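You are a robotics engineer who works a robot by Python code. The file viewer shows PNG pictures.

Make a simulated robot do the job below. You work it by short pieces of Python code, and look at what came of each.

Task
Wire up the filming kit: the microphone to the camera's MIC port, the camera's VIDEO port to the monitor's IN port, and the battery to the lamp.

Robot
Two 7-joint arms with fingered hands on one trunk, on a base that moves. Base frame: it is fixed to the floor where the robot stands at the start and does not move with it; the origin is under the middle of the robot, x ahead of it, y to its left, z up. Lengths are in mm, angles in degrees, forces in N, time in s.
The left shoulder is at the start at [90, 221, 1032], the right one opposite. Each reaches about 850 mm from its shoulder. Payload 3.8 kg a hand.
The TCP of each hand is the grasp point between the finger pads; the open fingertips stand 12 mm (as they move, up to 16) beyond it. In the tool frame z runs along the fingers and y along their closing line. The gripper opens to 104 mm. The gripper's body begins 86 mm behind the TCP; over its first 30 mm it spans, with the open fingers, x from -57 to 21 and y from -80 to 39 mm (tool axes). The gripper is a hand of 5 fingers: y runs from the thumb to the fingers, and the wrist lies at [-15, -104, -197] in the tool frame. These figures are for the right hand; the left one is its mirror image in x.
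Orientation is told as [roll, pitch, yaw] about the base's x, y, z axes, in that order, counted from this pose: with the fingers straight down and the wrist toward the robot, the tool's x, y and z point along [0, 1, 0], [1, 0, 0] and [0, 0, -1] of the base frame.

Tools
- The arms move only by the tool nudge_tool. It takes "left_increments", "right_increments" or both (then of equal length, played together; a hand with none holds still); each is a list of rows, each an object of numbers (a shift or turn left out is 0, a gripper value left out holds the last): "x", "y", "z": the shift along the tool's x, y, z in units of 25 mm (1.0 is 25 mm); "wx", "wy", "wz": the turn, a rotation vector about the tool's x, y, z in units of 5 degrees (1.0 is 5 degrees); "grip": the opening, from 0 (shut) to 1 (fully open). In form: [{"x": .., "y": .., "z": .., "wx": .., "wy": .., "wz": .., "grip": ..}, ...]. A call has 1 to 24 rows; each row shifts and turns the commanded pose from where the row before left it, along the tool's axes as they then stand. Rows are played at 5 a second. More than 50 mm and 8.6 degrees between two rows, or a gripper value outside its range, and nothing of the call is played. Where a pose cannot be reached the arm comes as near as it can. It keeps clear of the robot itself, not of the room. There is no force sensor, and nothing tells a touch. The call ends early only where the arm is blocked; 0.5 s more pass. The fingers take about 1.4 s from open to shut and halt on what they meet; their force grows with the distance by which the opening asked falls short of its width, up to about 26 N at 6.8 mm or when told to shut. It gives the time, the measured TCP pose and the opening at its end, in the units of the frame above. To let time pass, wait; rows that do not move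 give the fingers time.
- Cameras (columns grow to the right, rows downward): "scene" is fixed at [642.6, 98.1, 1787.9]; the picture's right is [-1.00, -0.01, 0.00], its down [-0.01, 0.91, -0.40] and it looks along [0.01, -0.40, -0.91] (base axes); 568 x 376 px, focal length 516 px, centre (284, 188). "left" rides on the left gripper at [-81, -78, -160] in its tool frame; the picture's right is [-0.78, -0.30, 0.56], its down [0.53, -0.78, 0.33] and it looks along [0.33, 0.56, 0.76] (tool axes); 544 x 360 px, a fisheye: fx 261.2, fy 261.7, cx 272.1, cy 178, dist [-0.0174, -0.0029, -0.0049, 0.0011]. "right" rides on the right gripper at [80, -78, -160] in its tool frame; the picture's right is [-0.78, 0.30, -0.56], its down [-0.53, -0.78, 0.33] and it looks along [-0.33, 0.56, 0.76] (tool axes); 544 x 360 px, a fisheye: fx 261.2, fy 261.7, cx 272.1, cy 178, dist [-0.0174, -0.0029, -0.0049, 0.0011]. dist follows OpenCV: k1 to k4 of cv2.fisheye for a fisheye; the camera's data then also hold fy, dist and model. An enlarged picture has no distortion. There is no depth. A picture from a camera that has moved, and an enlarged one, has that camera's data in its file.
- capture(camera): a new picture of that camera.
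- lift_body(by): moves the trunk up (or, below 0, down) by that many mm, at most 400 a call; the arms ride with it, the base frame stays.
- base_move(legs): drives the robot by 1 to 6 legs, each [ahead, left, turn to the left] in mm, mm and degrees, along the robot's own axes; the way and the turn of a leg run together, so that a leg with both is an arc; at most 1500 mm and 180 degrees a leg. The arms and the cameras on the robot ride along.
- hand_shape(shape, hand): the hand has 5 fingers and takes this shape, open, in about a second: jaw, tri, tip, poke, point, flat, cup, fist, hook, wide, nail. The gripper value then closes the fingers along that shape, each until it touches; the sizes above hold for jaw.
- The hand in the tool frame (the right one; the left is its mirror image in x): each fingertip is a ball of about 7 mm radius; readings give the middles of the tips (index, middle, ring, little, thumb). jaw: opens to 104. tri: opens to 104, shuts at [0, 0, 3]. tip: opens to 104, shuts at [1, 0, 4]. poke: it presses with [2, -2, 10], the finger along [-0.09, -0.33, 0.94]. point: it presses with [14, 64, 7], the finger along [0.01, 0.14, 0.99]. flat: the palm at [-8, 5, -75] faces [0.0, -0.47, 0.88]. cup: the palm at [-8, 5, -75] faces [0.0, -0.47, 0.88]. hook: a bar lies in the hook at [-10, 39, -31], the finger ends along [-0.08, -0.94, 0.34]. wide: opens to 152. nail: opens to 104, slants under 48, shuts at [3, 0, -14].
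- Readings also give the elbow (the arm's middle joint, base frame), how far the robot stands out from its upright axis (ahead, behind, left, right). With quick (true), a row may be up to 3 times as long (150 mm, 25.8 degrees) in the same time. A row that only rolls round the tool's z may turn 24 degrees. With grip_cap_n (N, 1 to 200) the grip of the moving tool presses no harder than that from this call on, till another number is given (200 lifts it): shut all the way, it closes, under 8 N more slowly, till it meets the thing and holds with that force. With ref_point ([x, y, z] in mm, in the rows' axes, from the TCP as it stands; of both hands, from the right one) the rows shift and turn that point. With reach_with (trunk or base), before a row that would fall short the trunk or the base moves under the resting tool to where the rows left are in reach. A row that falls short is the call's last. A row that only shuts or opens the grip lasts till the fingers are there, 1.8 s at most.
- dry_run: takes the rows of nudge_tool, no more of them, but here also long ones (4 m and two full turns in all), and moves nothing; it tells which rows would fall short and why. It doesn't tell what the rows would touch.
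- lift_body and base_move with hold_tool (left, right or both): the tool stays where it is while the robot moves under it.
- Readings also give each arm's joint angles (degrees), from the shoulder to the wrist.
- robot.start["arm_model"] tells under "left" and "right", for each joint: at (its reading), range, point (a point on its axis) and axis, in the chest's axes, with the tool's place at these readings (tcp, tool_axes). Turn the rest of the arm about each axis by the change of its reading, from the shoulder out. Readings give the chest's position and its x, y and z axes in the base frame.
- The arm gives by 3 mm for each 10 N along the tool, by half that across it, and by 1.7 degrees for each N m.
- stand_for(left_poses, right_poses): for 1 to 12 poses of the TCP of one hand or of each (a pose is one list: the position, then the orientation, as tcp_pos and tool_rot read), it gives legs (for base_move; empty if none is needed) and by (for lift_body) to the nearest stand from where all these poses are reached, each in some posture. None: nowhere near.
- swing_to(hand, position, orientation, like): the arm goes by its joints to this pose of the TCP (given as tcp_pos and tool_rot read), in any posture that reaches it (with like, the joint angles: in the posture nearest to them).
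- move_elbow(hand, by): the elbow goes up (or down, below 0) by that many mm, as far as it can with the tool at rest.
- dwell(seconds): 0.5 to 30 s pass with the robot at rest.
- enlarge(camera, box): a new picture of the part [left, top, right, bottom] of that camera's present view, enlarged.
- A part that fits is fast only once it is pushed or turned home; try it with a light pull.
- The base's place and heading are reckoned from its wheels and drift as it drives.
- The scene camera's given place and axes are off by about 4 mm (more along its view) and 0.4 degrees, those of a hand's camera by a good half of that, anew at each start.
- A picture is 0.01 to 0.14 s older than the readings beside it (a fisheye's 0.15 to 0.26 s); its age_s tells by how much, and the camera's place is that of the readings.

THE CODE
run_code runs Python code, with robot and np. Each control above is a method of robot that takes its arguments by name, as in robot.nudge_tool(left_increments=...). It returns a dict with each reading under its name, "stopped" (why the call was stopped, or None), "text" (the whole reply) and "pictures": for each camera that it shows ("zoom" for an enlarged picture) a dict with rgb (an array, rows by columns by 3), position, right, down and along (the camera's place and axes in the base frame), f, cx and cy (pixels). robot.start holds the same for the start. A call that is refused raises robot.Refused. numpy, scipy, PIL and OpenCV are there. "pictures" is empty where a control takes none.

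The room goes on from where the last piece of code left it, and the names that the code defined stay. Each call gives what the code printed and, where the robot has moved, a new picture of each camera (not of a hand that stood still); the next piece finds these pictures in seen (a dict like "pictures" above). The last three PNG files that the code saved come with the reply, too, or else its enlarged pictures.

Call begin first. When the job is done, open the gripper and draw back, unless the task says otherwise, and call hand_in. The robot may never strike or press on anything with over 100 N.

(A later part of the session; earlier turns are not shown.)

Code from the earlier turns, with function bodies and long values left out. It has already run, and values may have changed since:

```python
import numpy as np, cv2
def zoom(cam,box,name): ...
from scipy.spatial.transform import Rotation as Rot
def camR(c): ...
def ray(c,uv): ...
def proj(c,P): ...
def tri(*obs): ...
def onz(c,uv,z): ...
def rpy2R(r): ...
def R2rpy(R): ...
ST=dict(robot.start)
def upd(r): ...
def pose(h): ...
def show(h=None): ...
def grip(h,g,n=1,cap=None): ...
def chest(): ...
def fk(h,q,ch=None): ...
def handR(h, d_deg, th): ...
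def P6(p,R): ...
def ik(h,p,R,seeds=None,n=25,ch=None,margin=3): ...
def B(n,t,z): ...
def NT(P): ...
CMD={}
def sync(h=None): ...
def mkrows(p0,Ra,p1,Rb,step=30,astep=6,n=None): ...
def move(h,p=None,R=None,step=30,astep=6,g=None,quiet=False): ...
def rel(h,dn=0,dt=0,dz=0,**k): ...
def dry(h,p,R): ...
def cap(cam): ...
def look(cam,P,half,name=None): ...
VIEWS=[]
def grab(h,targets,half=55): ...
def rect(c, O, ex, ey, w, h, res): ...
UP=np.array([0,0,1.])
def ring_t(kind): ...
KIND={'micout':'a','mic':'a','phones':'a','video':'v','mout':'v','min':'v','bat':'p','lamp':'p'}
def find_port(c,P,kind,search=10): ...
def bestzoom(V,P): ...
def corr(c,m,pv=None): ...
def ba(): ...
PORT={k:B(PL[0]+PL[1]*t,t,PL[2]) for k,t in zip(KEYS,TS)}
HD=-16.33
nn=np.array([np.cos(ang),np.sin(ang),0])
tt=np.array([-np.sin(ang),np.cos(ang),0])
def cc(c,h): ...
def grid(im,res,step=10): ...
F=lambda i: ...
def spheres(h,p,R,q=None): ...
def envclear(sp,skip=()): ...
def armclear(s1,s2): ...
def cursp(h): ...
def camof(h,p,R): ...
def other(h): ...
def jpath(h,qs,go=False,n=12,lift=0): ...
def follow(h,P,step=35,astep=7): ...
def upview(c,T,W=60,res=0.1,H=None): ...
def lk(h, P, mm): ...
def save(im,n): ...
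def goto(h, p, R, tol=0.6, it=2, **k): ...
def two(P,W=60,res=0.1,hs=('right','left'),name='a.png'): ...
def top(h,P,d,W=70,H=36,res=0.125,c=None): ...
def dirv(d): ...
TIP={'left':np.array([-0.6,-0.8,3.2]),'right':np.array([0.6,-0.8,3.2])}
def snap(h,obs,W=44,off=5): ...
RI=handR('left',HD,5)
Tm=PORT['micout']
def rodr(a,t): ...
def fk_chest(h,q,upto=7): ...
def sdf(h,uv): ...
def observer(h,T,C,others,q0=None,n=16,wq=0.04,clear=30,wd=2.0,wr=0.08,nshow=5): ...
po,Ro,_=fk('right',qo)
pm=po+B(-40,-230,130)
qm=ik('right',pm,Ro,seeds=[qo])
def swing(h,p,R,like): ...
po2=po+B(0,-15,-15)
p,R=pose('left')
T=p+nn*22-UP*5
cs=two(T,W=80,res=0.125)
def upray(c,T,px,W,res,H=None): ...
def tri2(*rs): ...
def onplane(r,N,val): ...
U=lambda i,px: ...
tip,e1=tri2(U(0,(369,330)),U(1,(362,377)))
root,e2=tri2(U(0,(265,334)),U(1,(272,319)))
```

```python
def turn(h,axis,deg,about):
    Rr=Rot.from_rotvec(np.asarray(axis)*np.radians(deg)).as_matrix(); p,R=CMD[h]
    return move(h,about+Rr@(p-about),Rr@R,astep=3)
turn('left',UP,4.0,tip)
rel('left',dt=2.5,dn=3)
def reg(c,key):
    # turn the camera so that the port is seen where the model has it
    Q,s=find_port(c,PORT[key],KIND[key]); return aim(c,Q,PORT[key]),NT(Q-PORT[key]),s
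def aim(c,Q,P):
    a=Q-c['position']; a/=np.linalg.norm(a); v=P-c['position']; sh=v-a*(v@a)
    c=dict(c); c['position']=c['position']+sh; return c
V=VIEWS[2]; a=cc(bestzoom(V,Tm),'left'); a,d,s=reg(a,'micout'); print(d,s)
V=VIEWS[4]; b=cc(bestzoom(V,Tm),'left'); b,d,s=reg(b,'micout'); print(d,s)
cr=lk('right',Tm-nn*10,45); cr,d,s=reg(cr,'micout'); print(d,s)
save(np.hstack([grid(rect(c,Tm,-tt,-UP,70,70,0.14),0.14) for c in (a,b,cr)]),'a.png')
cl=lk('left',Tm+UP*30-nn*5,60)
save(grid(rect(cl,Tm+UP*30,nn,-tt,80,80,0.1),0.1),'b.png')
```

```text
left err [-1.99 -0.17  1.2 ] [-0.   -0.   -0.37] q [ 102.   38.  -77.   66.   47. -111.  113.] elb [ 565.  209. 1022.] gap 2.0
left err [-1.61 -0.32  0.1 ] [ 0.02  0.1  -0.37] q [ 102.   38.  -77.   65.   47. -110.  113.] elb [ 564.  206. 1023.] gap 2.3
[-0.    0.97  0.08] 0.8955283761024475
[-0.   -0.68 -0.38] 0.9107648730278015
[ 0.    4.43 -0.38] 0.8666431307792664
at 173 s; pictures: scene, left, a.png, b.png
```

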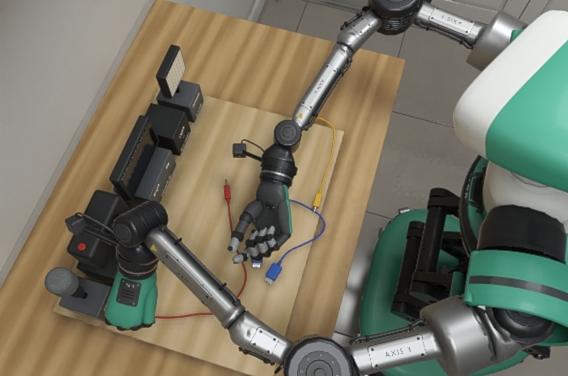

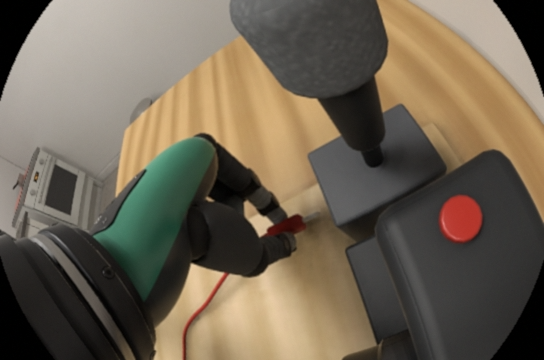

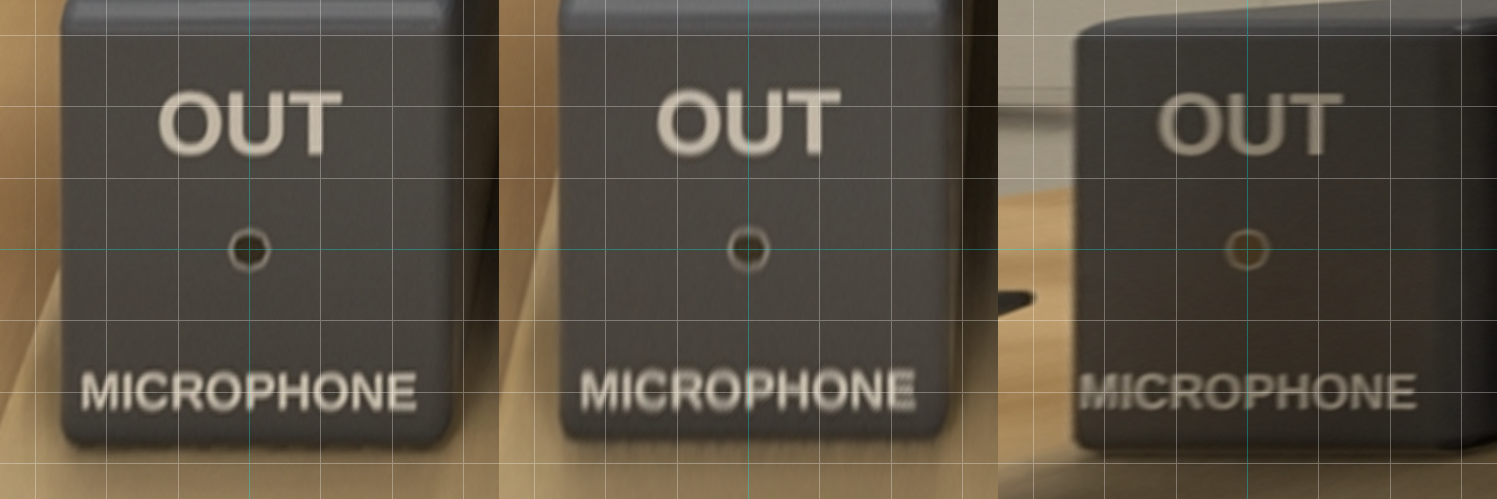

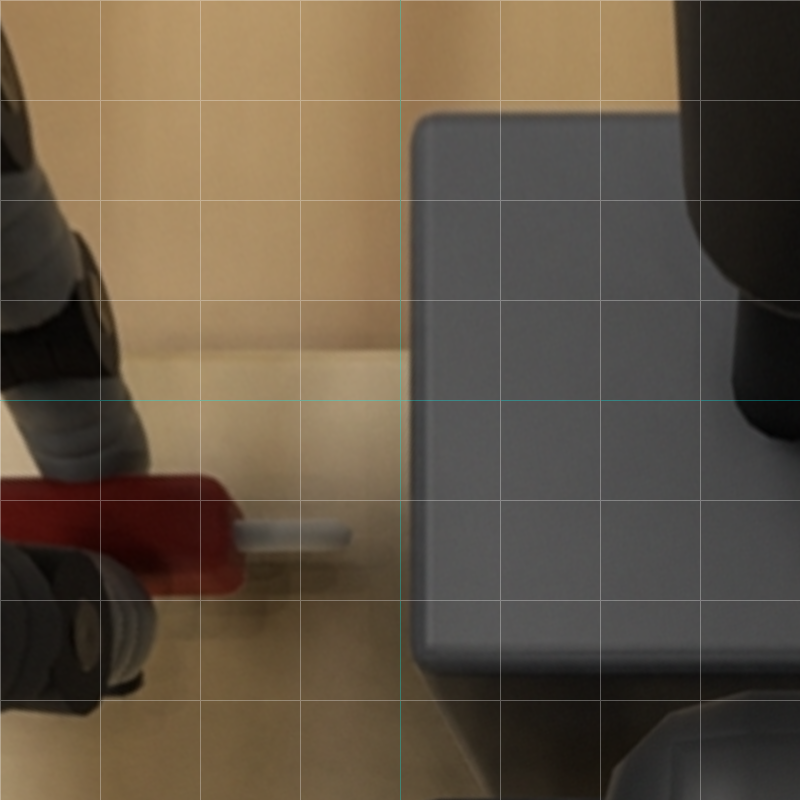

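```python
def shift(c,dn=0,dt=0,dz=0): c=dict(c); c['position']=c['position']+B(dn,dt,dz); return c
cl2=shift(cl,-1.2,-0.4)
def pair(ct,cs_,P,W=44,H=20,res=0.06,name='a.png',step=5):
    # top view in the port's level, side view in the port's upright plane; the port is at the cyan cross
    save(np.vstack([grid(rect(ct,P,nn,-tt,2*W,H,res),res,step)[:,:int((W+8)/res)],grid(rect(cs_,P,nn,-UP,2*W,H,res),res,step)[:,:int((W+8)/res)]]),name)
pair(cl2,cr,Tm)
def ptri(ct,cs_,P,pt,ps,W=44,H=20,res=0.06):
    x0=(int(2*W/res)-1)/2; y0=(int(H/res)-1)/2; hh=int(H/res)
    A=P+nn*(pt[0]-x0)*res-tt*(pt[1]-y0)*res; Bq=P+nn*(ps[0]-x0)*res-UP*(ps[1]-hh-y0)*res
    rs=[(c['position'],(Q-c['position'])/np.linalg.norm(Q-c['position'])) for c,Q in ((ct,A),(cs_,Bq))]
    X,e=tri2(*rs); print('rel port',NT(X-P),'miss',e[0].round(2)); return X
```

```text
at 173 s; pictures: a.png
```

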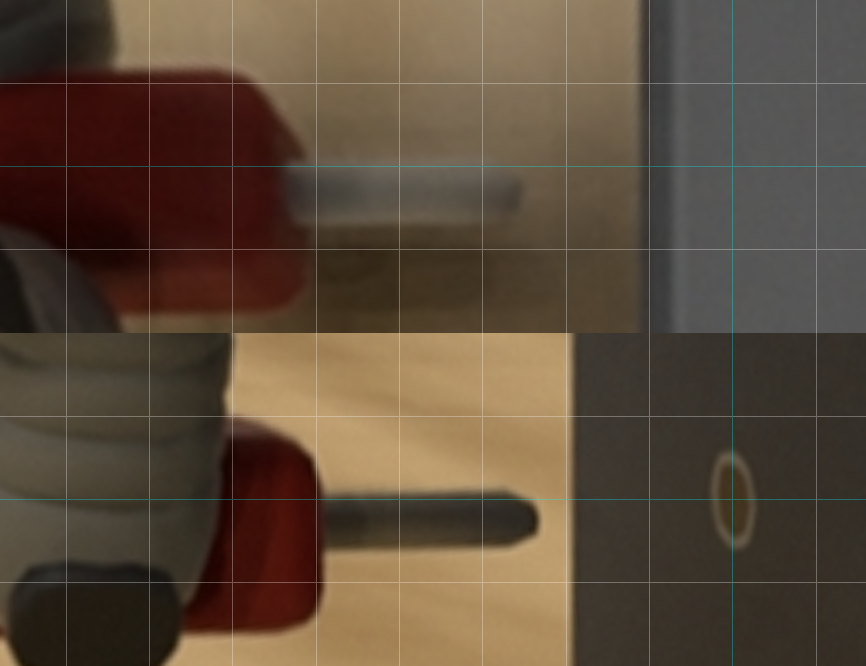

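```python
X=ptri(cl2,cr,Tm,(523,193),(540,519))
d=NT(Tm-X); rel('left',dn=d[0]-6.5,dt=d[1],dz=d[2],step=4)
cr=lk('right',Tm-nn*10,35); cr,d,s=reg(cr,'micout'); print(d,s)
cl=lk('left',Tm+UP*30-nn*5,60)
save(grid(rect(cl,Tm+UP*30,nn,-tt,60,70,0.1),0.1),'b.png')
pair(cl,cr,Tm)
```

```text
rel port [-12.45  -1.47  -0.8 ] miss 0.32
left err [-0.65 -0.49  0.  ] [ 0.02  0.1  -0.37] q [ 103.   36.  -78.   62.   46. -110.  112.] elb [ 568.  203. 1024.] gap 2.3
[ 0.    4.88 -0.23] 0.8454335927963257
at 173 s; pictures: scene, left, b.png, a.png
```

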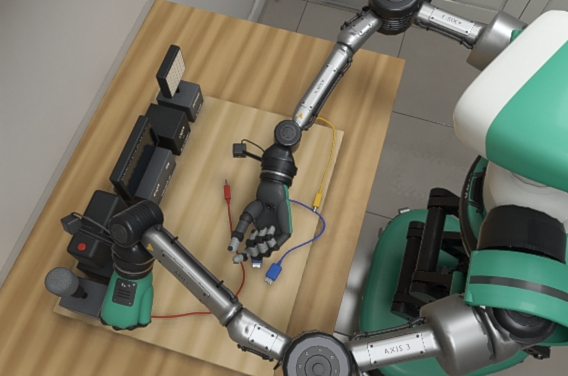

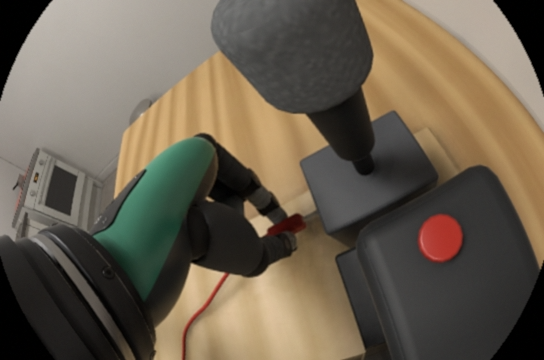

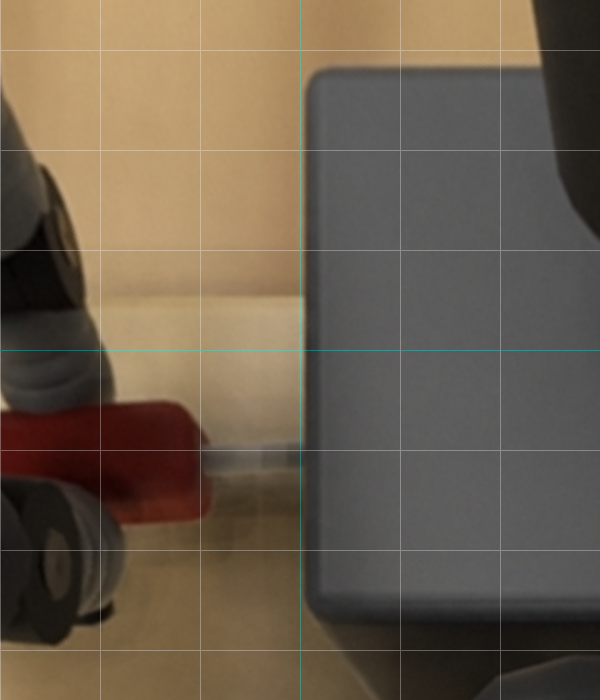

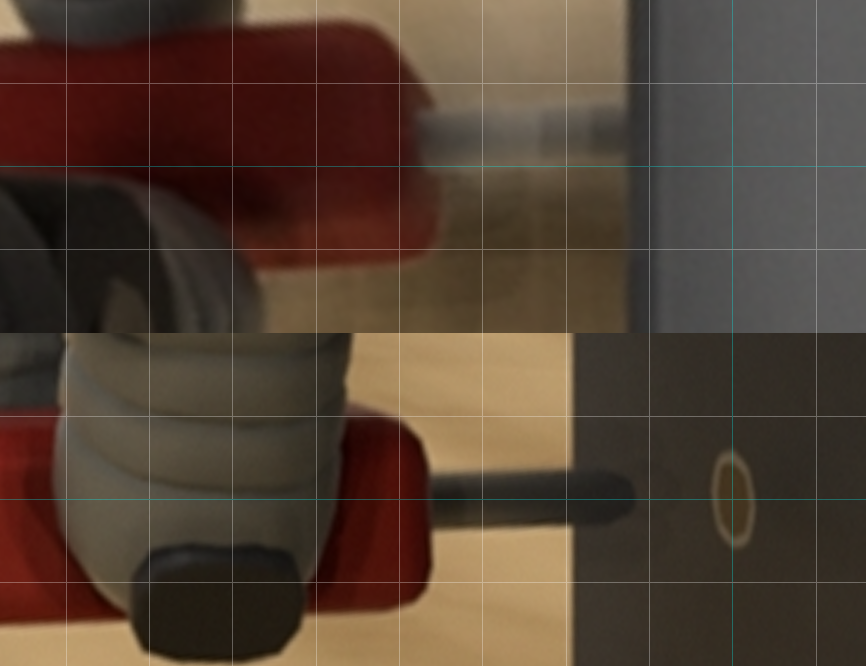

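```python
ims=[]
for i in range(5):
    c=lk('left',Tm-nn*18,28); ims.append(grid(rect(c,Tm-nn*20,nn,-tt,50,16,0.07),0.07,5))
    upd(robot.dwell(seconds=1.0)); print(ST['left_fingertips'][0],ST['left_fingertips'][4],ST['left_finger_gap'],ST['left_tcp_pos'])
save(np.vstack(ims),'a.png')
```

```text
[-2.0, 10.0, 4.8] [-0.7, -12.2, 4.0] 2.3 [919.8, -65.8, 869.7]
[-2.0, 10.0, 4.8] [-0.7, -12.2, 4.0] 2.3 [919.8, -65.9, 869.7]
[-2.0, 10.0, 4.8] [-0.7, -12.2, 4.0] 2.3 [919.8, -65.9, 869.7]
[-2.0, 10.0, 4.8] [-0.7, -12.2, 4.0] 2.3 [919.8, -65.9, 869.7]
[-2.0, 10.0, 4.8] [0.3, -11.8, 3.8] 2.3 [919.8, -65.9, 869.7]
at 178 s; pictures: scene, a.png
```

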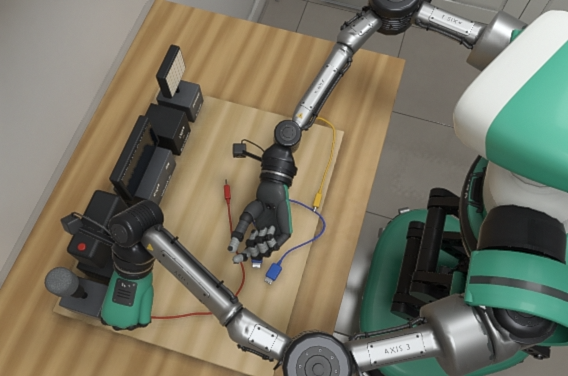

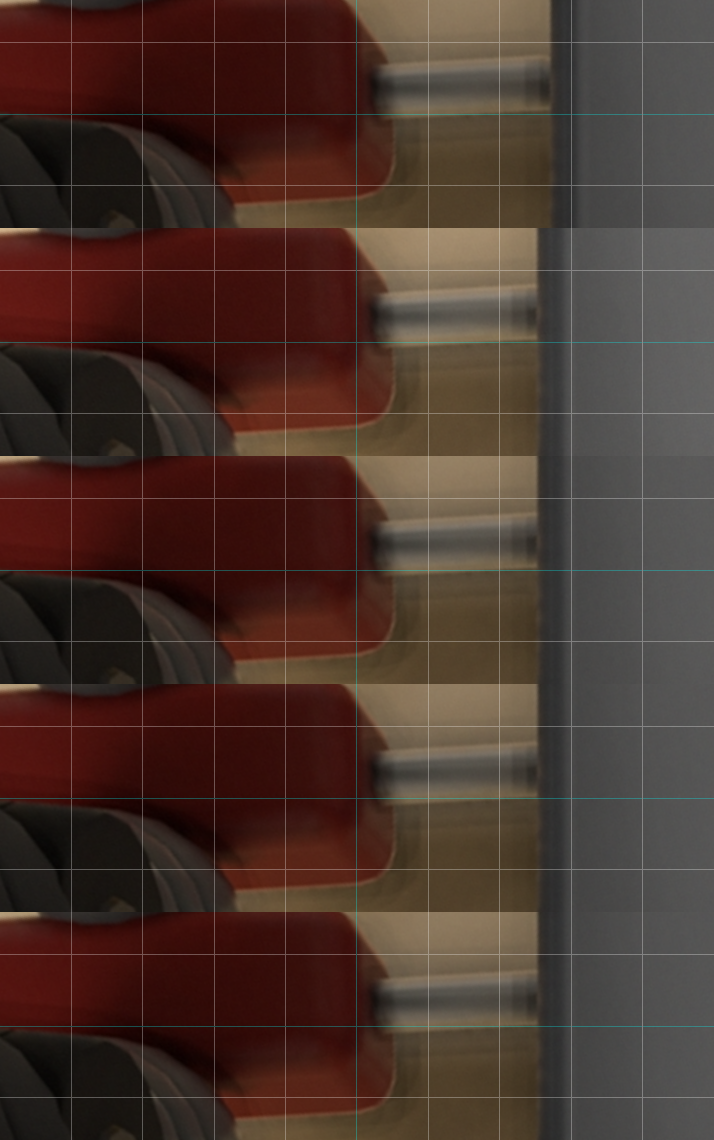

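```python
def wait(s=0.8): upd(robot.dwell(seconds=s))
turn('left',UP,-2.5,Tm-nn*5)
rel('left',dt=-2.0,dn=-1); wait()
cr=lk('right',Tm-nn*10,35); cr,d,s=reg(cr,'micout'); print(d,s)
cl=lk('left',Tm+UP*30-nn*5,60)
save(grid(rect(cl,Tm+UP*30,nn,-tt,60,70,0.1),0.1),'b.png')
pair(cl,cr,Tm)
```

```text
left err [-1.47 -0.8   0.3 ] [0.03 0.1  0.13] q [ 103.   37.  -78.   64.   46. -109.  110.] elb [ 565.  205. 1024.] gap 2.3
left err [-1.69  0.01 -0.4 ] [0.03 0.1  0.13] q [ 102.   37.  -77.   64.   46. -109.  110.] elb [ 565.  205. 1024.] gap 2.3
[-0.    4.72 -0.38] 0.8425813317298889
at 180 s; pictures: scene, b.png, a.png
```

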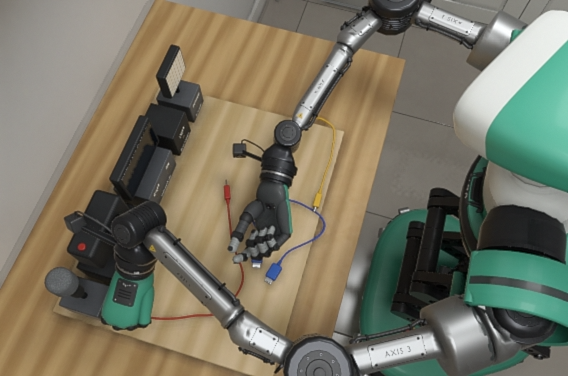

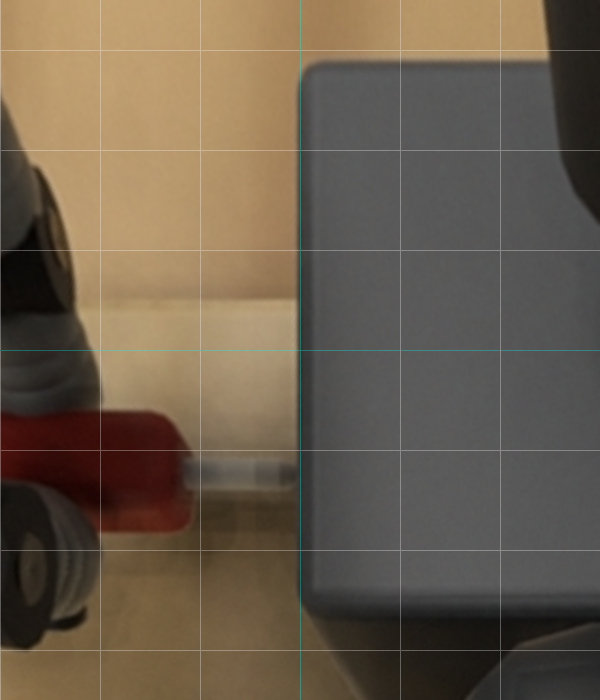

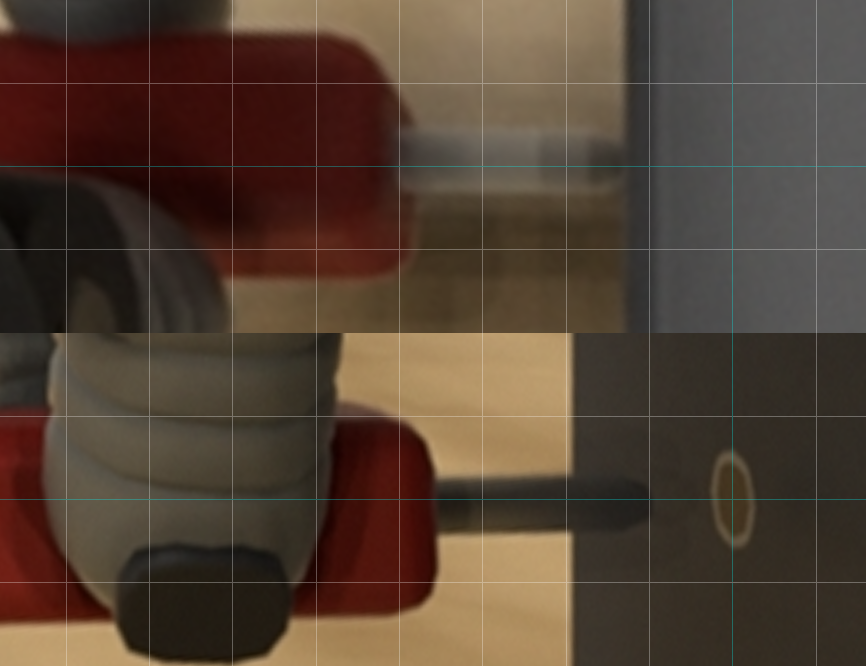

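```python
X=ptri(shift(cl,0.2,-0.7),cr,Tm,(632,160),(652,503))
rel('left',dt=0.5,dz=0.1,dn=4,step=2); wait(0.5)
def side(h,key,half=35,W=50,H=30,res=0.08,back=15):
    c=lk(h,PORT[key]-nn*back,half); return grid(rect(shift(c,*SH),PORT[key]-nn*back,nn,-UP,W,H,res),res,5)
SH=NT(cr['position']-lk('right',Tm,30)['position'])
ims=[side('right','micout')]
rel('left',dn=5,step=1); wait(0.5); ims.append(side('right','micout'))
save(np.vstack(ims),'a.png')
```

```text
rel port [-5.46  0.    0.02] miss 0.62
left err [-0.37 -0.5  -0.6 ] [0.03 0.1  0.13] q [ 103.   36.  -78.   62.   46. -108.  110.] elb [ 570.  203. 1026.] gap 2.3
left err [-1.25 -0.33  0.4 ] [0.03 0.1  0.13] q [ 103.   35.  -78.   60.   45. -108.  109.] elb [ 571.  199. 1026.] gap 2.3
at 184 s; pictures: scene, left, a.png
```

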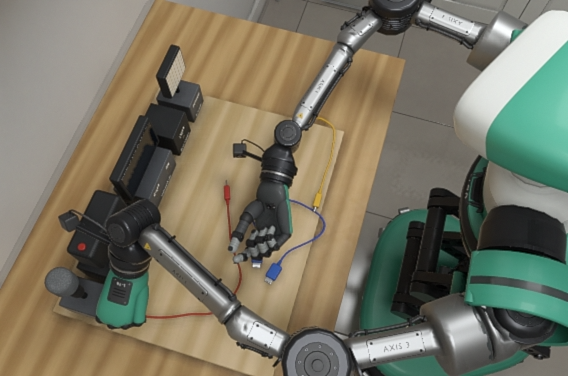

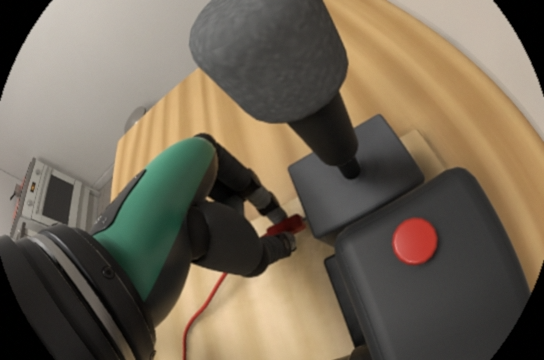

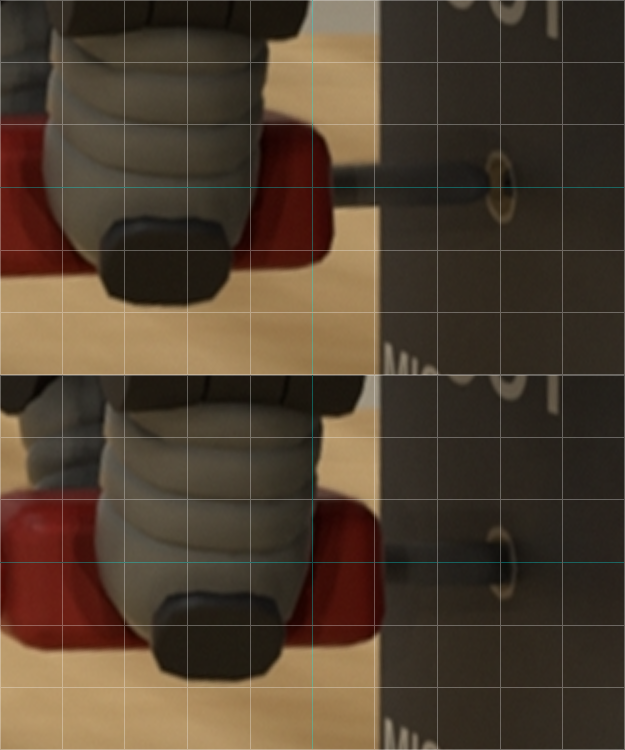

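```python
ims=[]
for d in (4,4,3):
    rel('left',dn=d,step=1); wait(0.5); ims.append(side('right','micout',H=24))
save(np.vstack(ims),'a.png')
```

```text
left err [-2.13  1.83  0.  ] [0.03 0.1  0.13] q [ 103.   34.  -78.   59.   45. -107.  108.] elb [ 574.  194. 1027.] gap 2.3
left err [-3.43  0.43  0.  ] [0.03 0.1  0.23] q [ 103.   34.  -78.   57.   45. -107.  108.] elb [ 574.  191. 1026.] gap 1.2
left err [-5.14  1.02 -0.5 ] [0.1  0.39 0.23] q [ 103.   33.  -78.   56.   45. -107.  108.] elb [ 573.  187. 1026.] gap 1.7
at 189 s; pictures: scene, left, a.png
```

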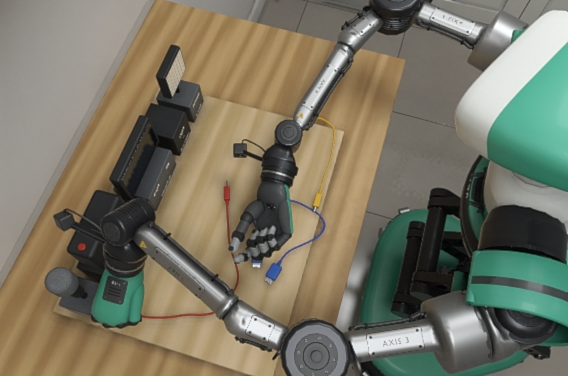

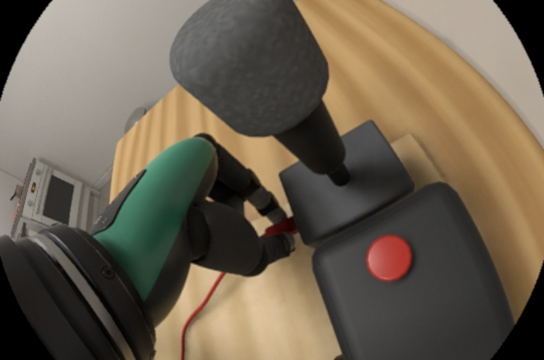

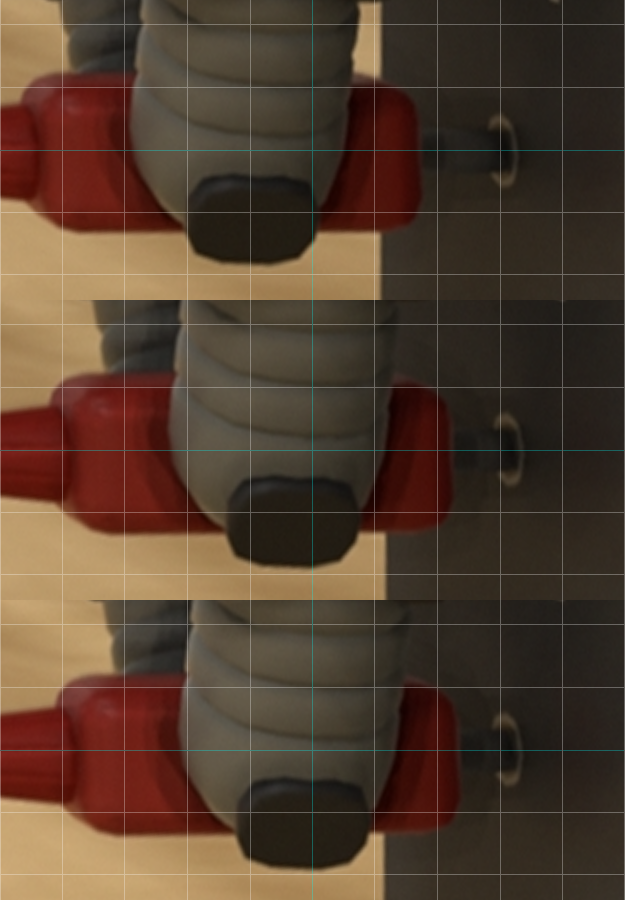

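```python
c=shift(lk('right',Tm+UP*70,130),*SH); save(grid(rect(c,Tm+UP*70,nn,-UP,200,230,0.28),0.28),'a.png')
c=lk('left',Tm+UP*10-nn*5,70); save(grid(rect(c,Tm+UP*30,nn,-tt,90,110,0.15),0.15),'b.png')
print(ST['left_fingertips'],ST['chest position'],ST['robot x, y, heading'])
```

```text
[[-1.7, 9.8, 4.7], [9.6, -2.9, -58.1], [24.6, -4.1, -65.0], [37.3, -4.2, -71.3], [0.9, -12.2, 3.6]] [218.3, -239.8, 1044.3] [170.3, -224.8, -16.3]
at 189 s; pictures: a.png, b.png
```

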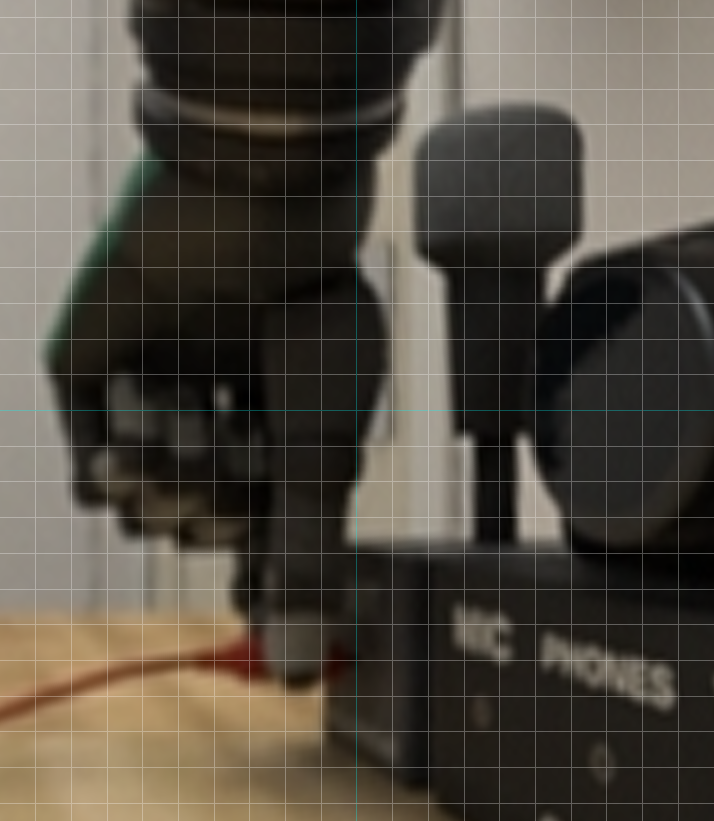

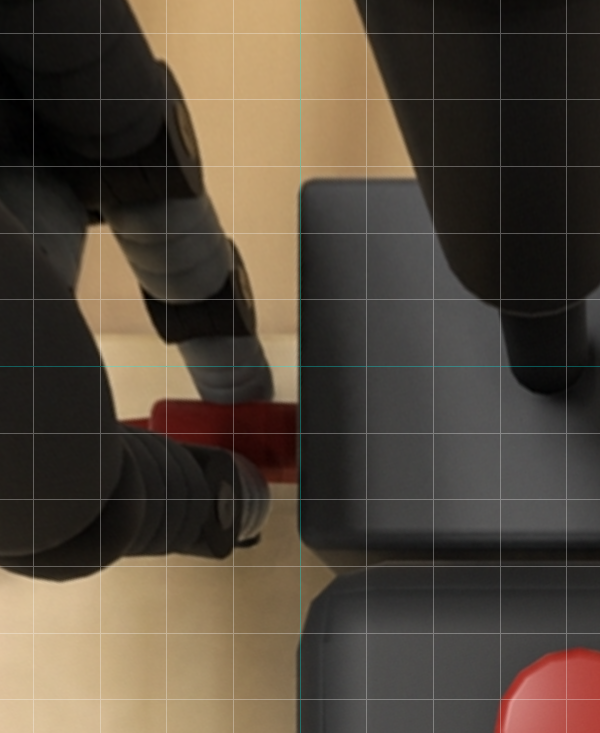

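```python
grip('left',0,n=2,cap=18)
ims=[]
for d in (2,2,2):
    rel('left',dn=d,step=1); wait(0.5); ims.append(side('right','micout',H=24))
save(np.vstack(ims),'a.png')
```

```text
left err [-5.18  0.35  1.  ] [0.2  0.36 0.23] q [ 103.   33.  -78.   55.   45. -106.  107.] elb [ 577.  184. 1027.] gap 1.0
left err [-5.   -0.68  0.  ] [0.2  0.36 0.23] q [ 104.   32.  -78.   54.   45. -106.  107.] elb [ 579.  179. 1028.] gap 1.3
left err [-6.86 -0.43  0.3 ] [0.08 0.29 0.03] q [ 104.   32.  -78.   53.   45. -106.  106.] elb [ 577.  178. 1026.] gap 1.3
at 193 s; pictures: scene, left, a.png
```

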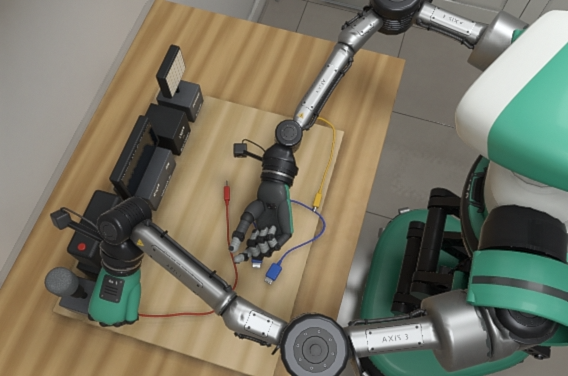

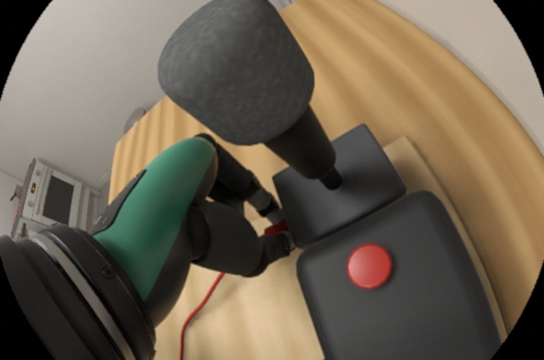

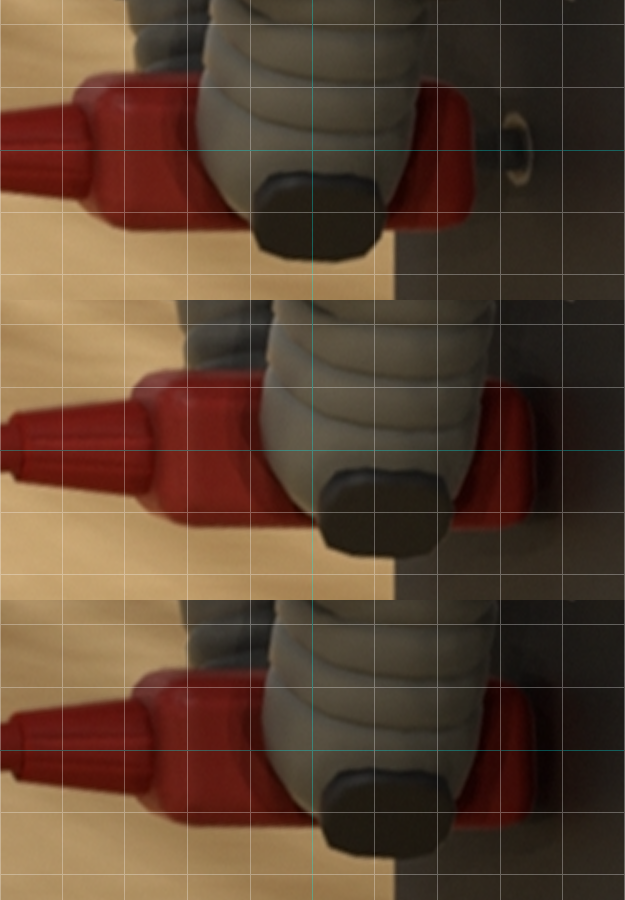

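```python
ims=[]
rel('left',dn=-5.5,step=1.5); wait(0.5); ims.append(side('right','micout',H=24))
grip('left',0,n=2,cap=6)
rel('left',dn=-1.5,step=1); wait(0.5); ims.append(side('right','micout',H=24))
rel('left',dn=1.0,step=1)
grip('left',0.28,n=3); wait(0.5)
rel('left',dn=-6,dz=35,step=8); wait(0.5); ims.append(side('right','micout',H=24))
save(np.vstack(ims),'a.png')
```

```text
left err [-1.32 -0.21  0.2 ] [ 0.03  0.1  -0.07] q [ 103.   33.  -77.   55.   45. -106.  107.] elb [ 577.  185. 1027.] gap 1.3
left err [-0.09  0.33 -0.4 ] [0.   0.   0.03] q [ 103.   33.  -77.   56.   44. -106.  107.] elb [ 575.  188. 1025.] gap 3.1
left err [-1.6   0.29 -0.8 ] [0.03 0.1  0.13] q [ 103.   33.  -77.   55.   44. -106.  107.] elb [ 577.  186. 1025.] gap 2.2
left err [-2.01 -0.24 -1.  ] [0.03 0.1  0.13] q [ 106.   33.  -76.   57.   44. -110.  106.] elb [ 576.  187. 1039.] gap 28.9
at 202 s; pictures: scene, left, a.png
```

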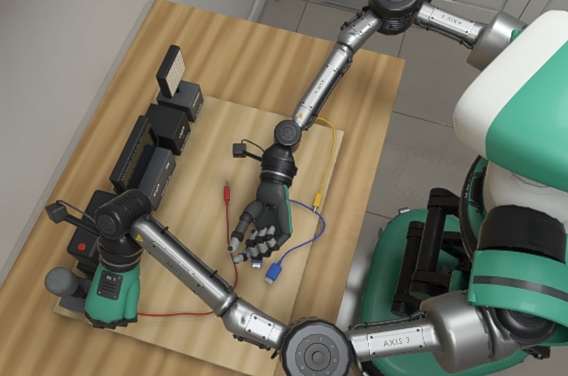

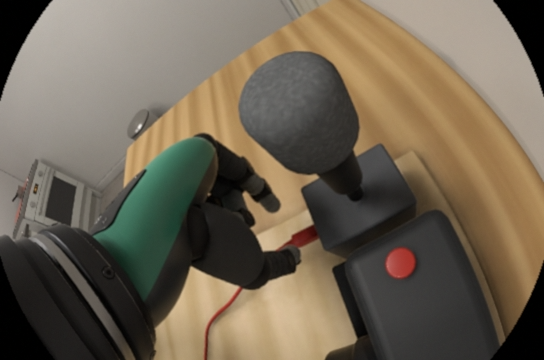

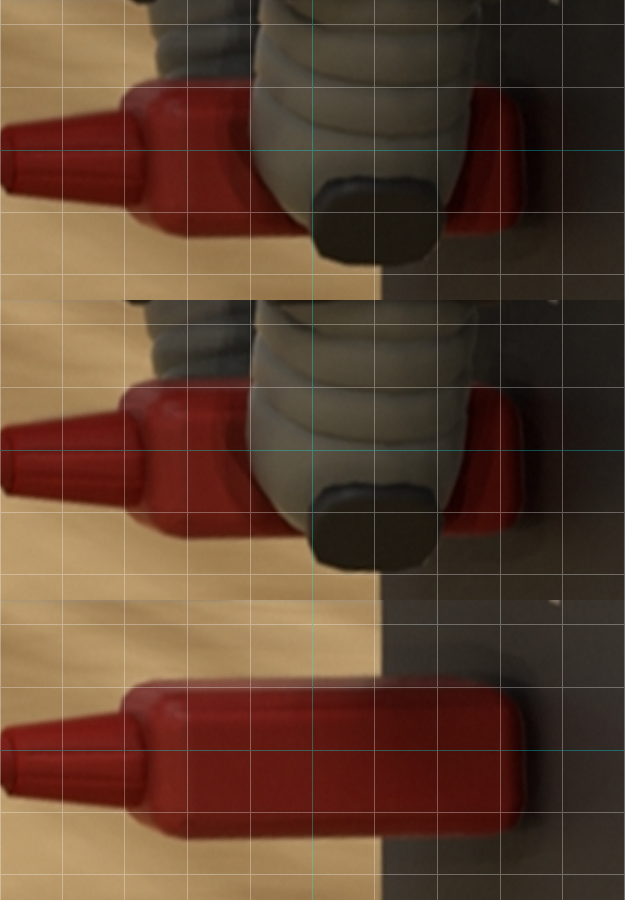

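```python
LC=B(933,84,932)
rel('left',dn=-70,dz=30)
wait(0.5)
ca=shift(lk('right',LC,50),*SH); cb=cc(bestzoom(VIEWS[4],LC),'left'); cd=cc(bestzoom(VIEWS[1],LC),'left') if bestzoom(VIEWS[1],LC) else cb
save(np.hstack([grid(rect(c,LC,-tt,-UP,80,80,0.2),0.2) for c in (ca,cb,cd)]),'a.png')
p1=po2+B(-10,-330,10); print(ik('right',p1,Ro,seeds=[np.array(ST['right_joint angles'])]))
move('right',p1,Ro)
print(envclear(cursp('right')))
pB=onz(cap('scene'),(227,190),839.5); print(pB)
```

```text
left err [-1.98  1.36 -0.9 ] [ 0.02 -0.32  0.13] q [ 116.   48.  -88.   82.   59. -116.  116.] elb [ 531.  250. 1072.] gap 28.9
[(array([ 113.6 ,   72.82, -105.89,  109.58,  -10.97,   54.15,  -62.34]), array([ 226.95, -754.3 , 1037.94]))]
right err [-1.11  1.62 -1.  ] [0.1  0.04 0.09] q [ 113.   72. -106.  110.  -11.   54.  -63.] elb [ 429. -659. 1041.] gap 10.5
(np.float64(52.5), (2, 10))
[ 762.18 -315.01  839.5 ]
at 206 s; pictures: scene, right, left, a.png
```

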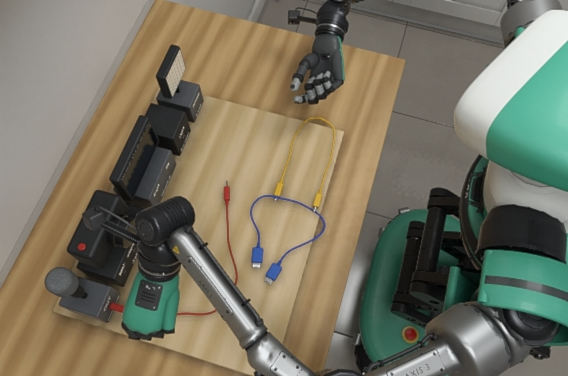

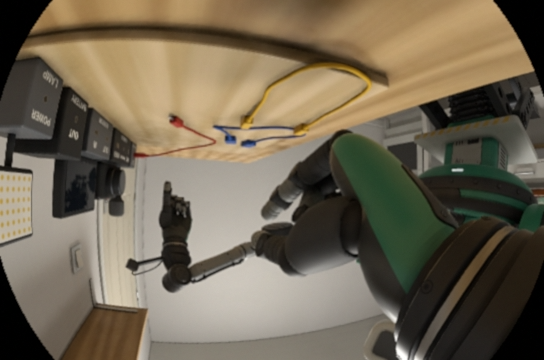

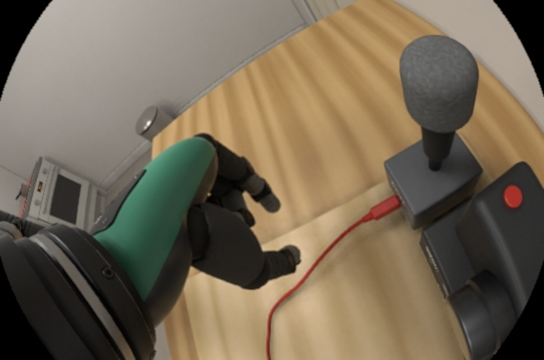

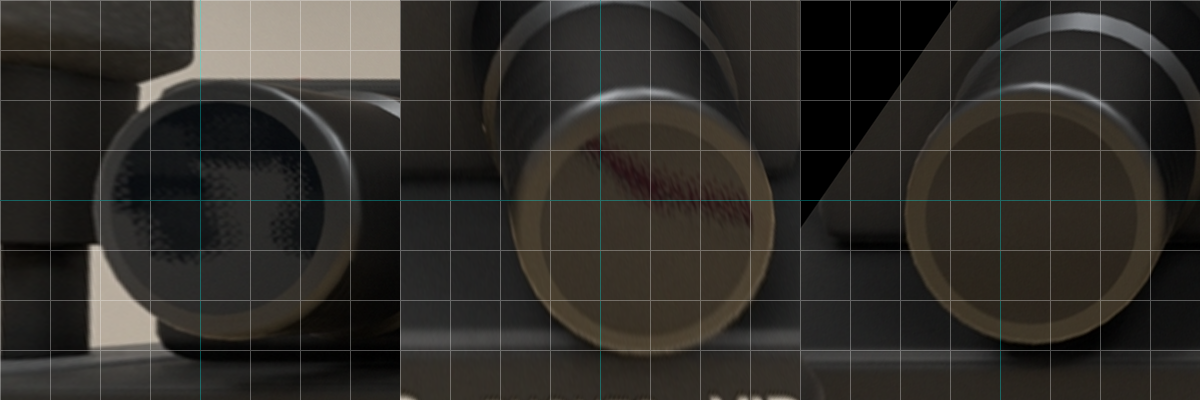

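```python
move('left',B(830,60,930),handR('left',-55,14))
move('left',pB+[-10,15,55],handR('left',-88,14),g=0.22); wait()
save(top('left',pB,-88,W=80),'a.png')
```

```text
left err [0.03 0.31 0.7 ] [0.39 0.15 0.  ] q [119.  53. -90. 109.  61. -96. 107.] elb [ 510.  268. 1074.] gap 28.9
left err [-1.95 -0.04  1.3 ] [ 0.3   0.11 -0.2 ] q [114.  46. -90. 114.  60. -79.  94.] elb [ 540.  242. 1062.] gap 23.6
at 211 s; pictures: scene, left, a.png
```

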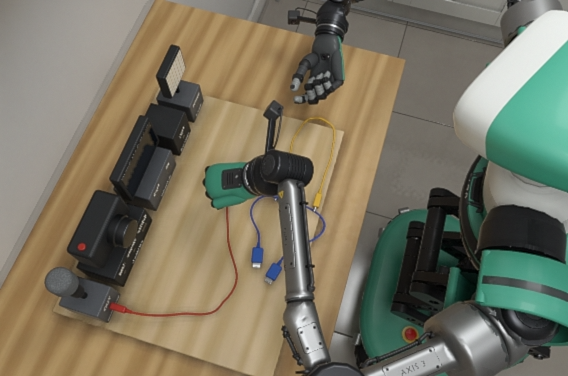

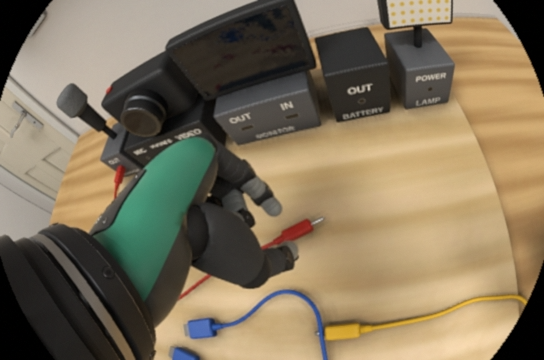

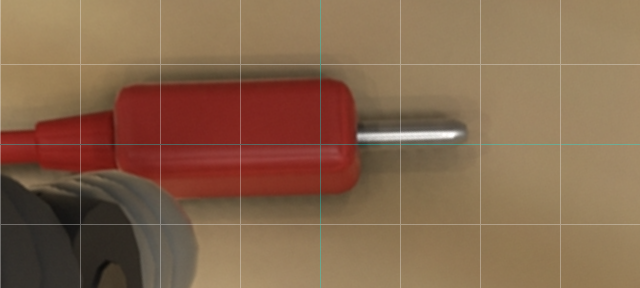

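```python
def frompx(P,d,px,W=80,H=36,res=0.125):
    ex=dirv(d); ey=np.cross(ex,UP); return P+ex*(px[0]-(int(W/res)-1)/2)*res+ey*(px[1]-(int(H/res)-1)/2)*res
def approach(h,P,d,th,back=2,zt=843.5,off=None):
    R=handR(h,d,th); tgt=P-dirv(d)*back; tgt[2]=zt; pT=tgt-R@(TIP[h] if off is None else off)
    move(h,pT+[0,0,22],R,quiet=True,step=15); goto(h,pT+[0,0,5],R,step=8); return pT,R
def settle(h,n=4,d=1.5):
    for i in range(n):
        rel(h,dz=-d,quiet=True); print('z',pose(h)[0][2],'cmd',CMD[h][0][2].round(1))
pB=frompx(pB,-88,(236,139)); print(pB)
pT,RB=approach('left',pB,-85.9,14); print(pT)
settle('left',4); wait(0.5)
cs=two(pB,W=50)
```

```text
[ 762.38 -304.56  839.5 ]
left at [ 762.6 -300.8  852.1] [816.41 -74.25 852.1 ] e [-0.42  0.24  0.64] q [109.  45. -92. 112.  55. -77.  97.] elb [ 542.  238. 1044.] gap 23.6
[ 762.94 -301.15  846.46]
z 851.9 cmd 851.9
z 848.5 cmd 850.4
z 846.6 cmd 848.9
z 846.3 cmd 847.4
at 216 s; pictures: scene, left, a.png
```

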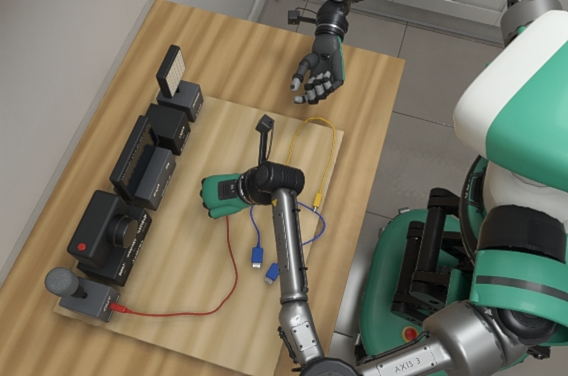

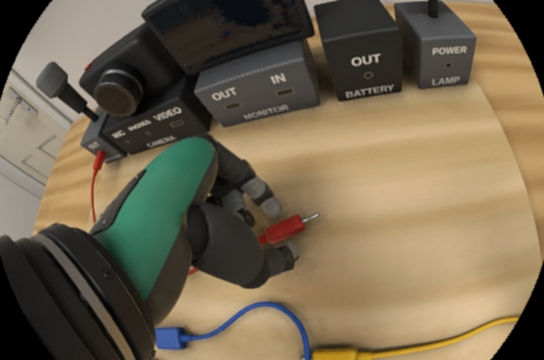

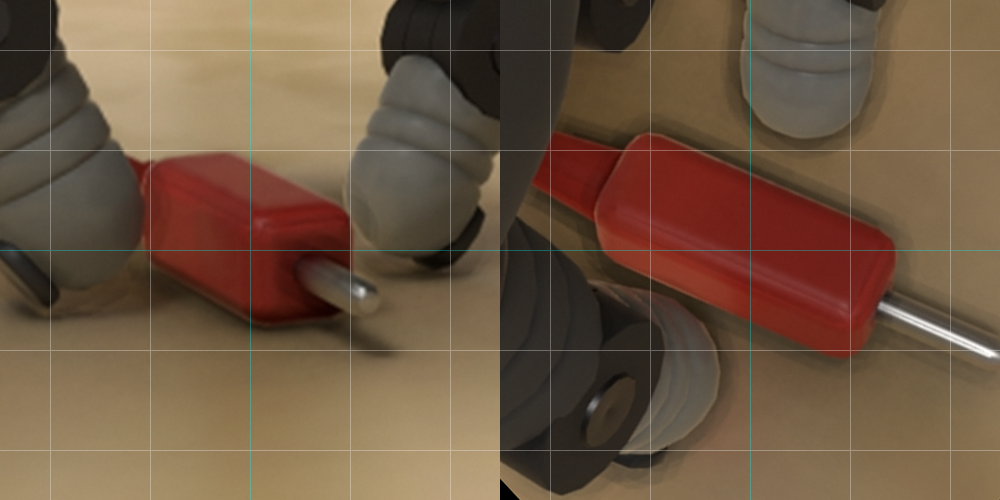

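```python
rel('left',dz=-0.8,quiet=True); wait(0.5)
grip('left',0,n=2,cap=5); wait(0.5)
rel('left',dz=6,step=3); wait(0.5); ims=[snap('left','right')]
grip('left',0,n=2,cap=9); wait(2); ims.append(snap('left','right')); ims.append(snap('left','left')); print(ST['left_fingertips'])
save(np.hstack(ims),'a.png')
```

```text
left err [-1.49  0.77 -1.48] [ 0.29  0.12 -0.1 ] q [109.  45. -92. 112.  54. -77.  97.] elb [ 539.  241. 1044.] gap 9.6
[[-0.7, 10.0, 4.6], [7.7, -2.8, -54.0], [25.9, -4.8, -62.1], [36.3, -5.7, -68.4], [0.1, -12.7, 3.1]]
at 223 s; pictures: scene, left, a.png
```

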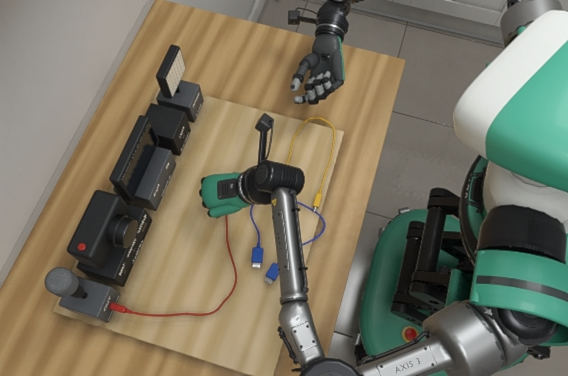

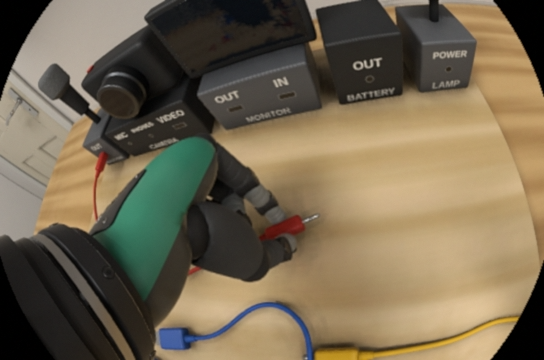

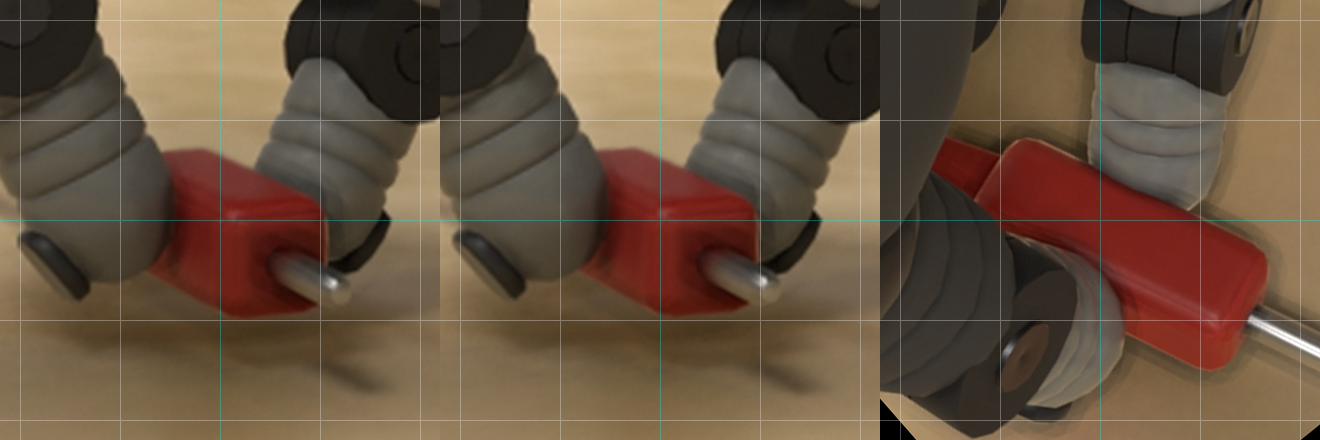

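```python
rel('left',dz=35,step=8)
RI=handR('left',HD,14)
for p,R in [(B(845,10,890),handR('left',-60,14)),(B(870,90,885),handR('left',-35,14)),(B(888,130,869),RI)]: move('left',p,R,step=12,astep=4)
p1=po2+B(0,-60,0)
q1=ik('right',p1,Ro,seeds=[np.array(ST['right_joint angles'])])[0][0]
print(armclear(cursp('left'),spheres('right',p1,Ro,q1)))
```

```text
left err [-2.02  0.82 -0.78] [ 0.29  0.12 -0.1 ] q [113.  45. -90. 112.  59. -79.  94.] elb [ 542.  237. 1059.] gap 9.1
left err [-2.44  1.15 -2.1 ] [ 0.07  0.27 -0.2 ] q [114.  47. -91. 106.  57. -91. 109.] elb [ 539.  248. 1058.] gap 9.1
left err [-1.49 -0.28 -2.  ] [ 0.12  0.16 -0.4 ] q [ 113.   46.  -92.   95.   56. -100.  121.] elb [ 541.  242. 1057.] gap 9.1
left err [-3.46  1.41 -1.6 ] [-0.12 -0.07 -0.37] q [ 111.   41.  -93.   82.   56. -105.  130.] elb [ 559.  220. 1048.] gap 9.1
(np.float64(64.4), 5, 4)
at 230 s; pictures: scene, left
```

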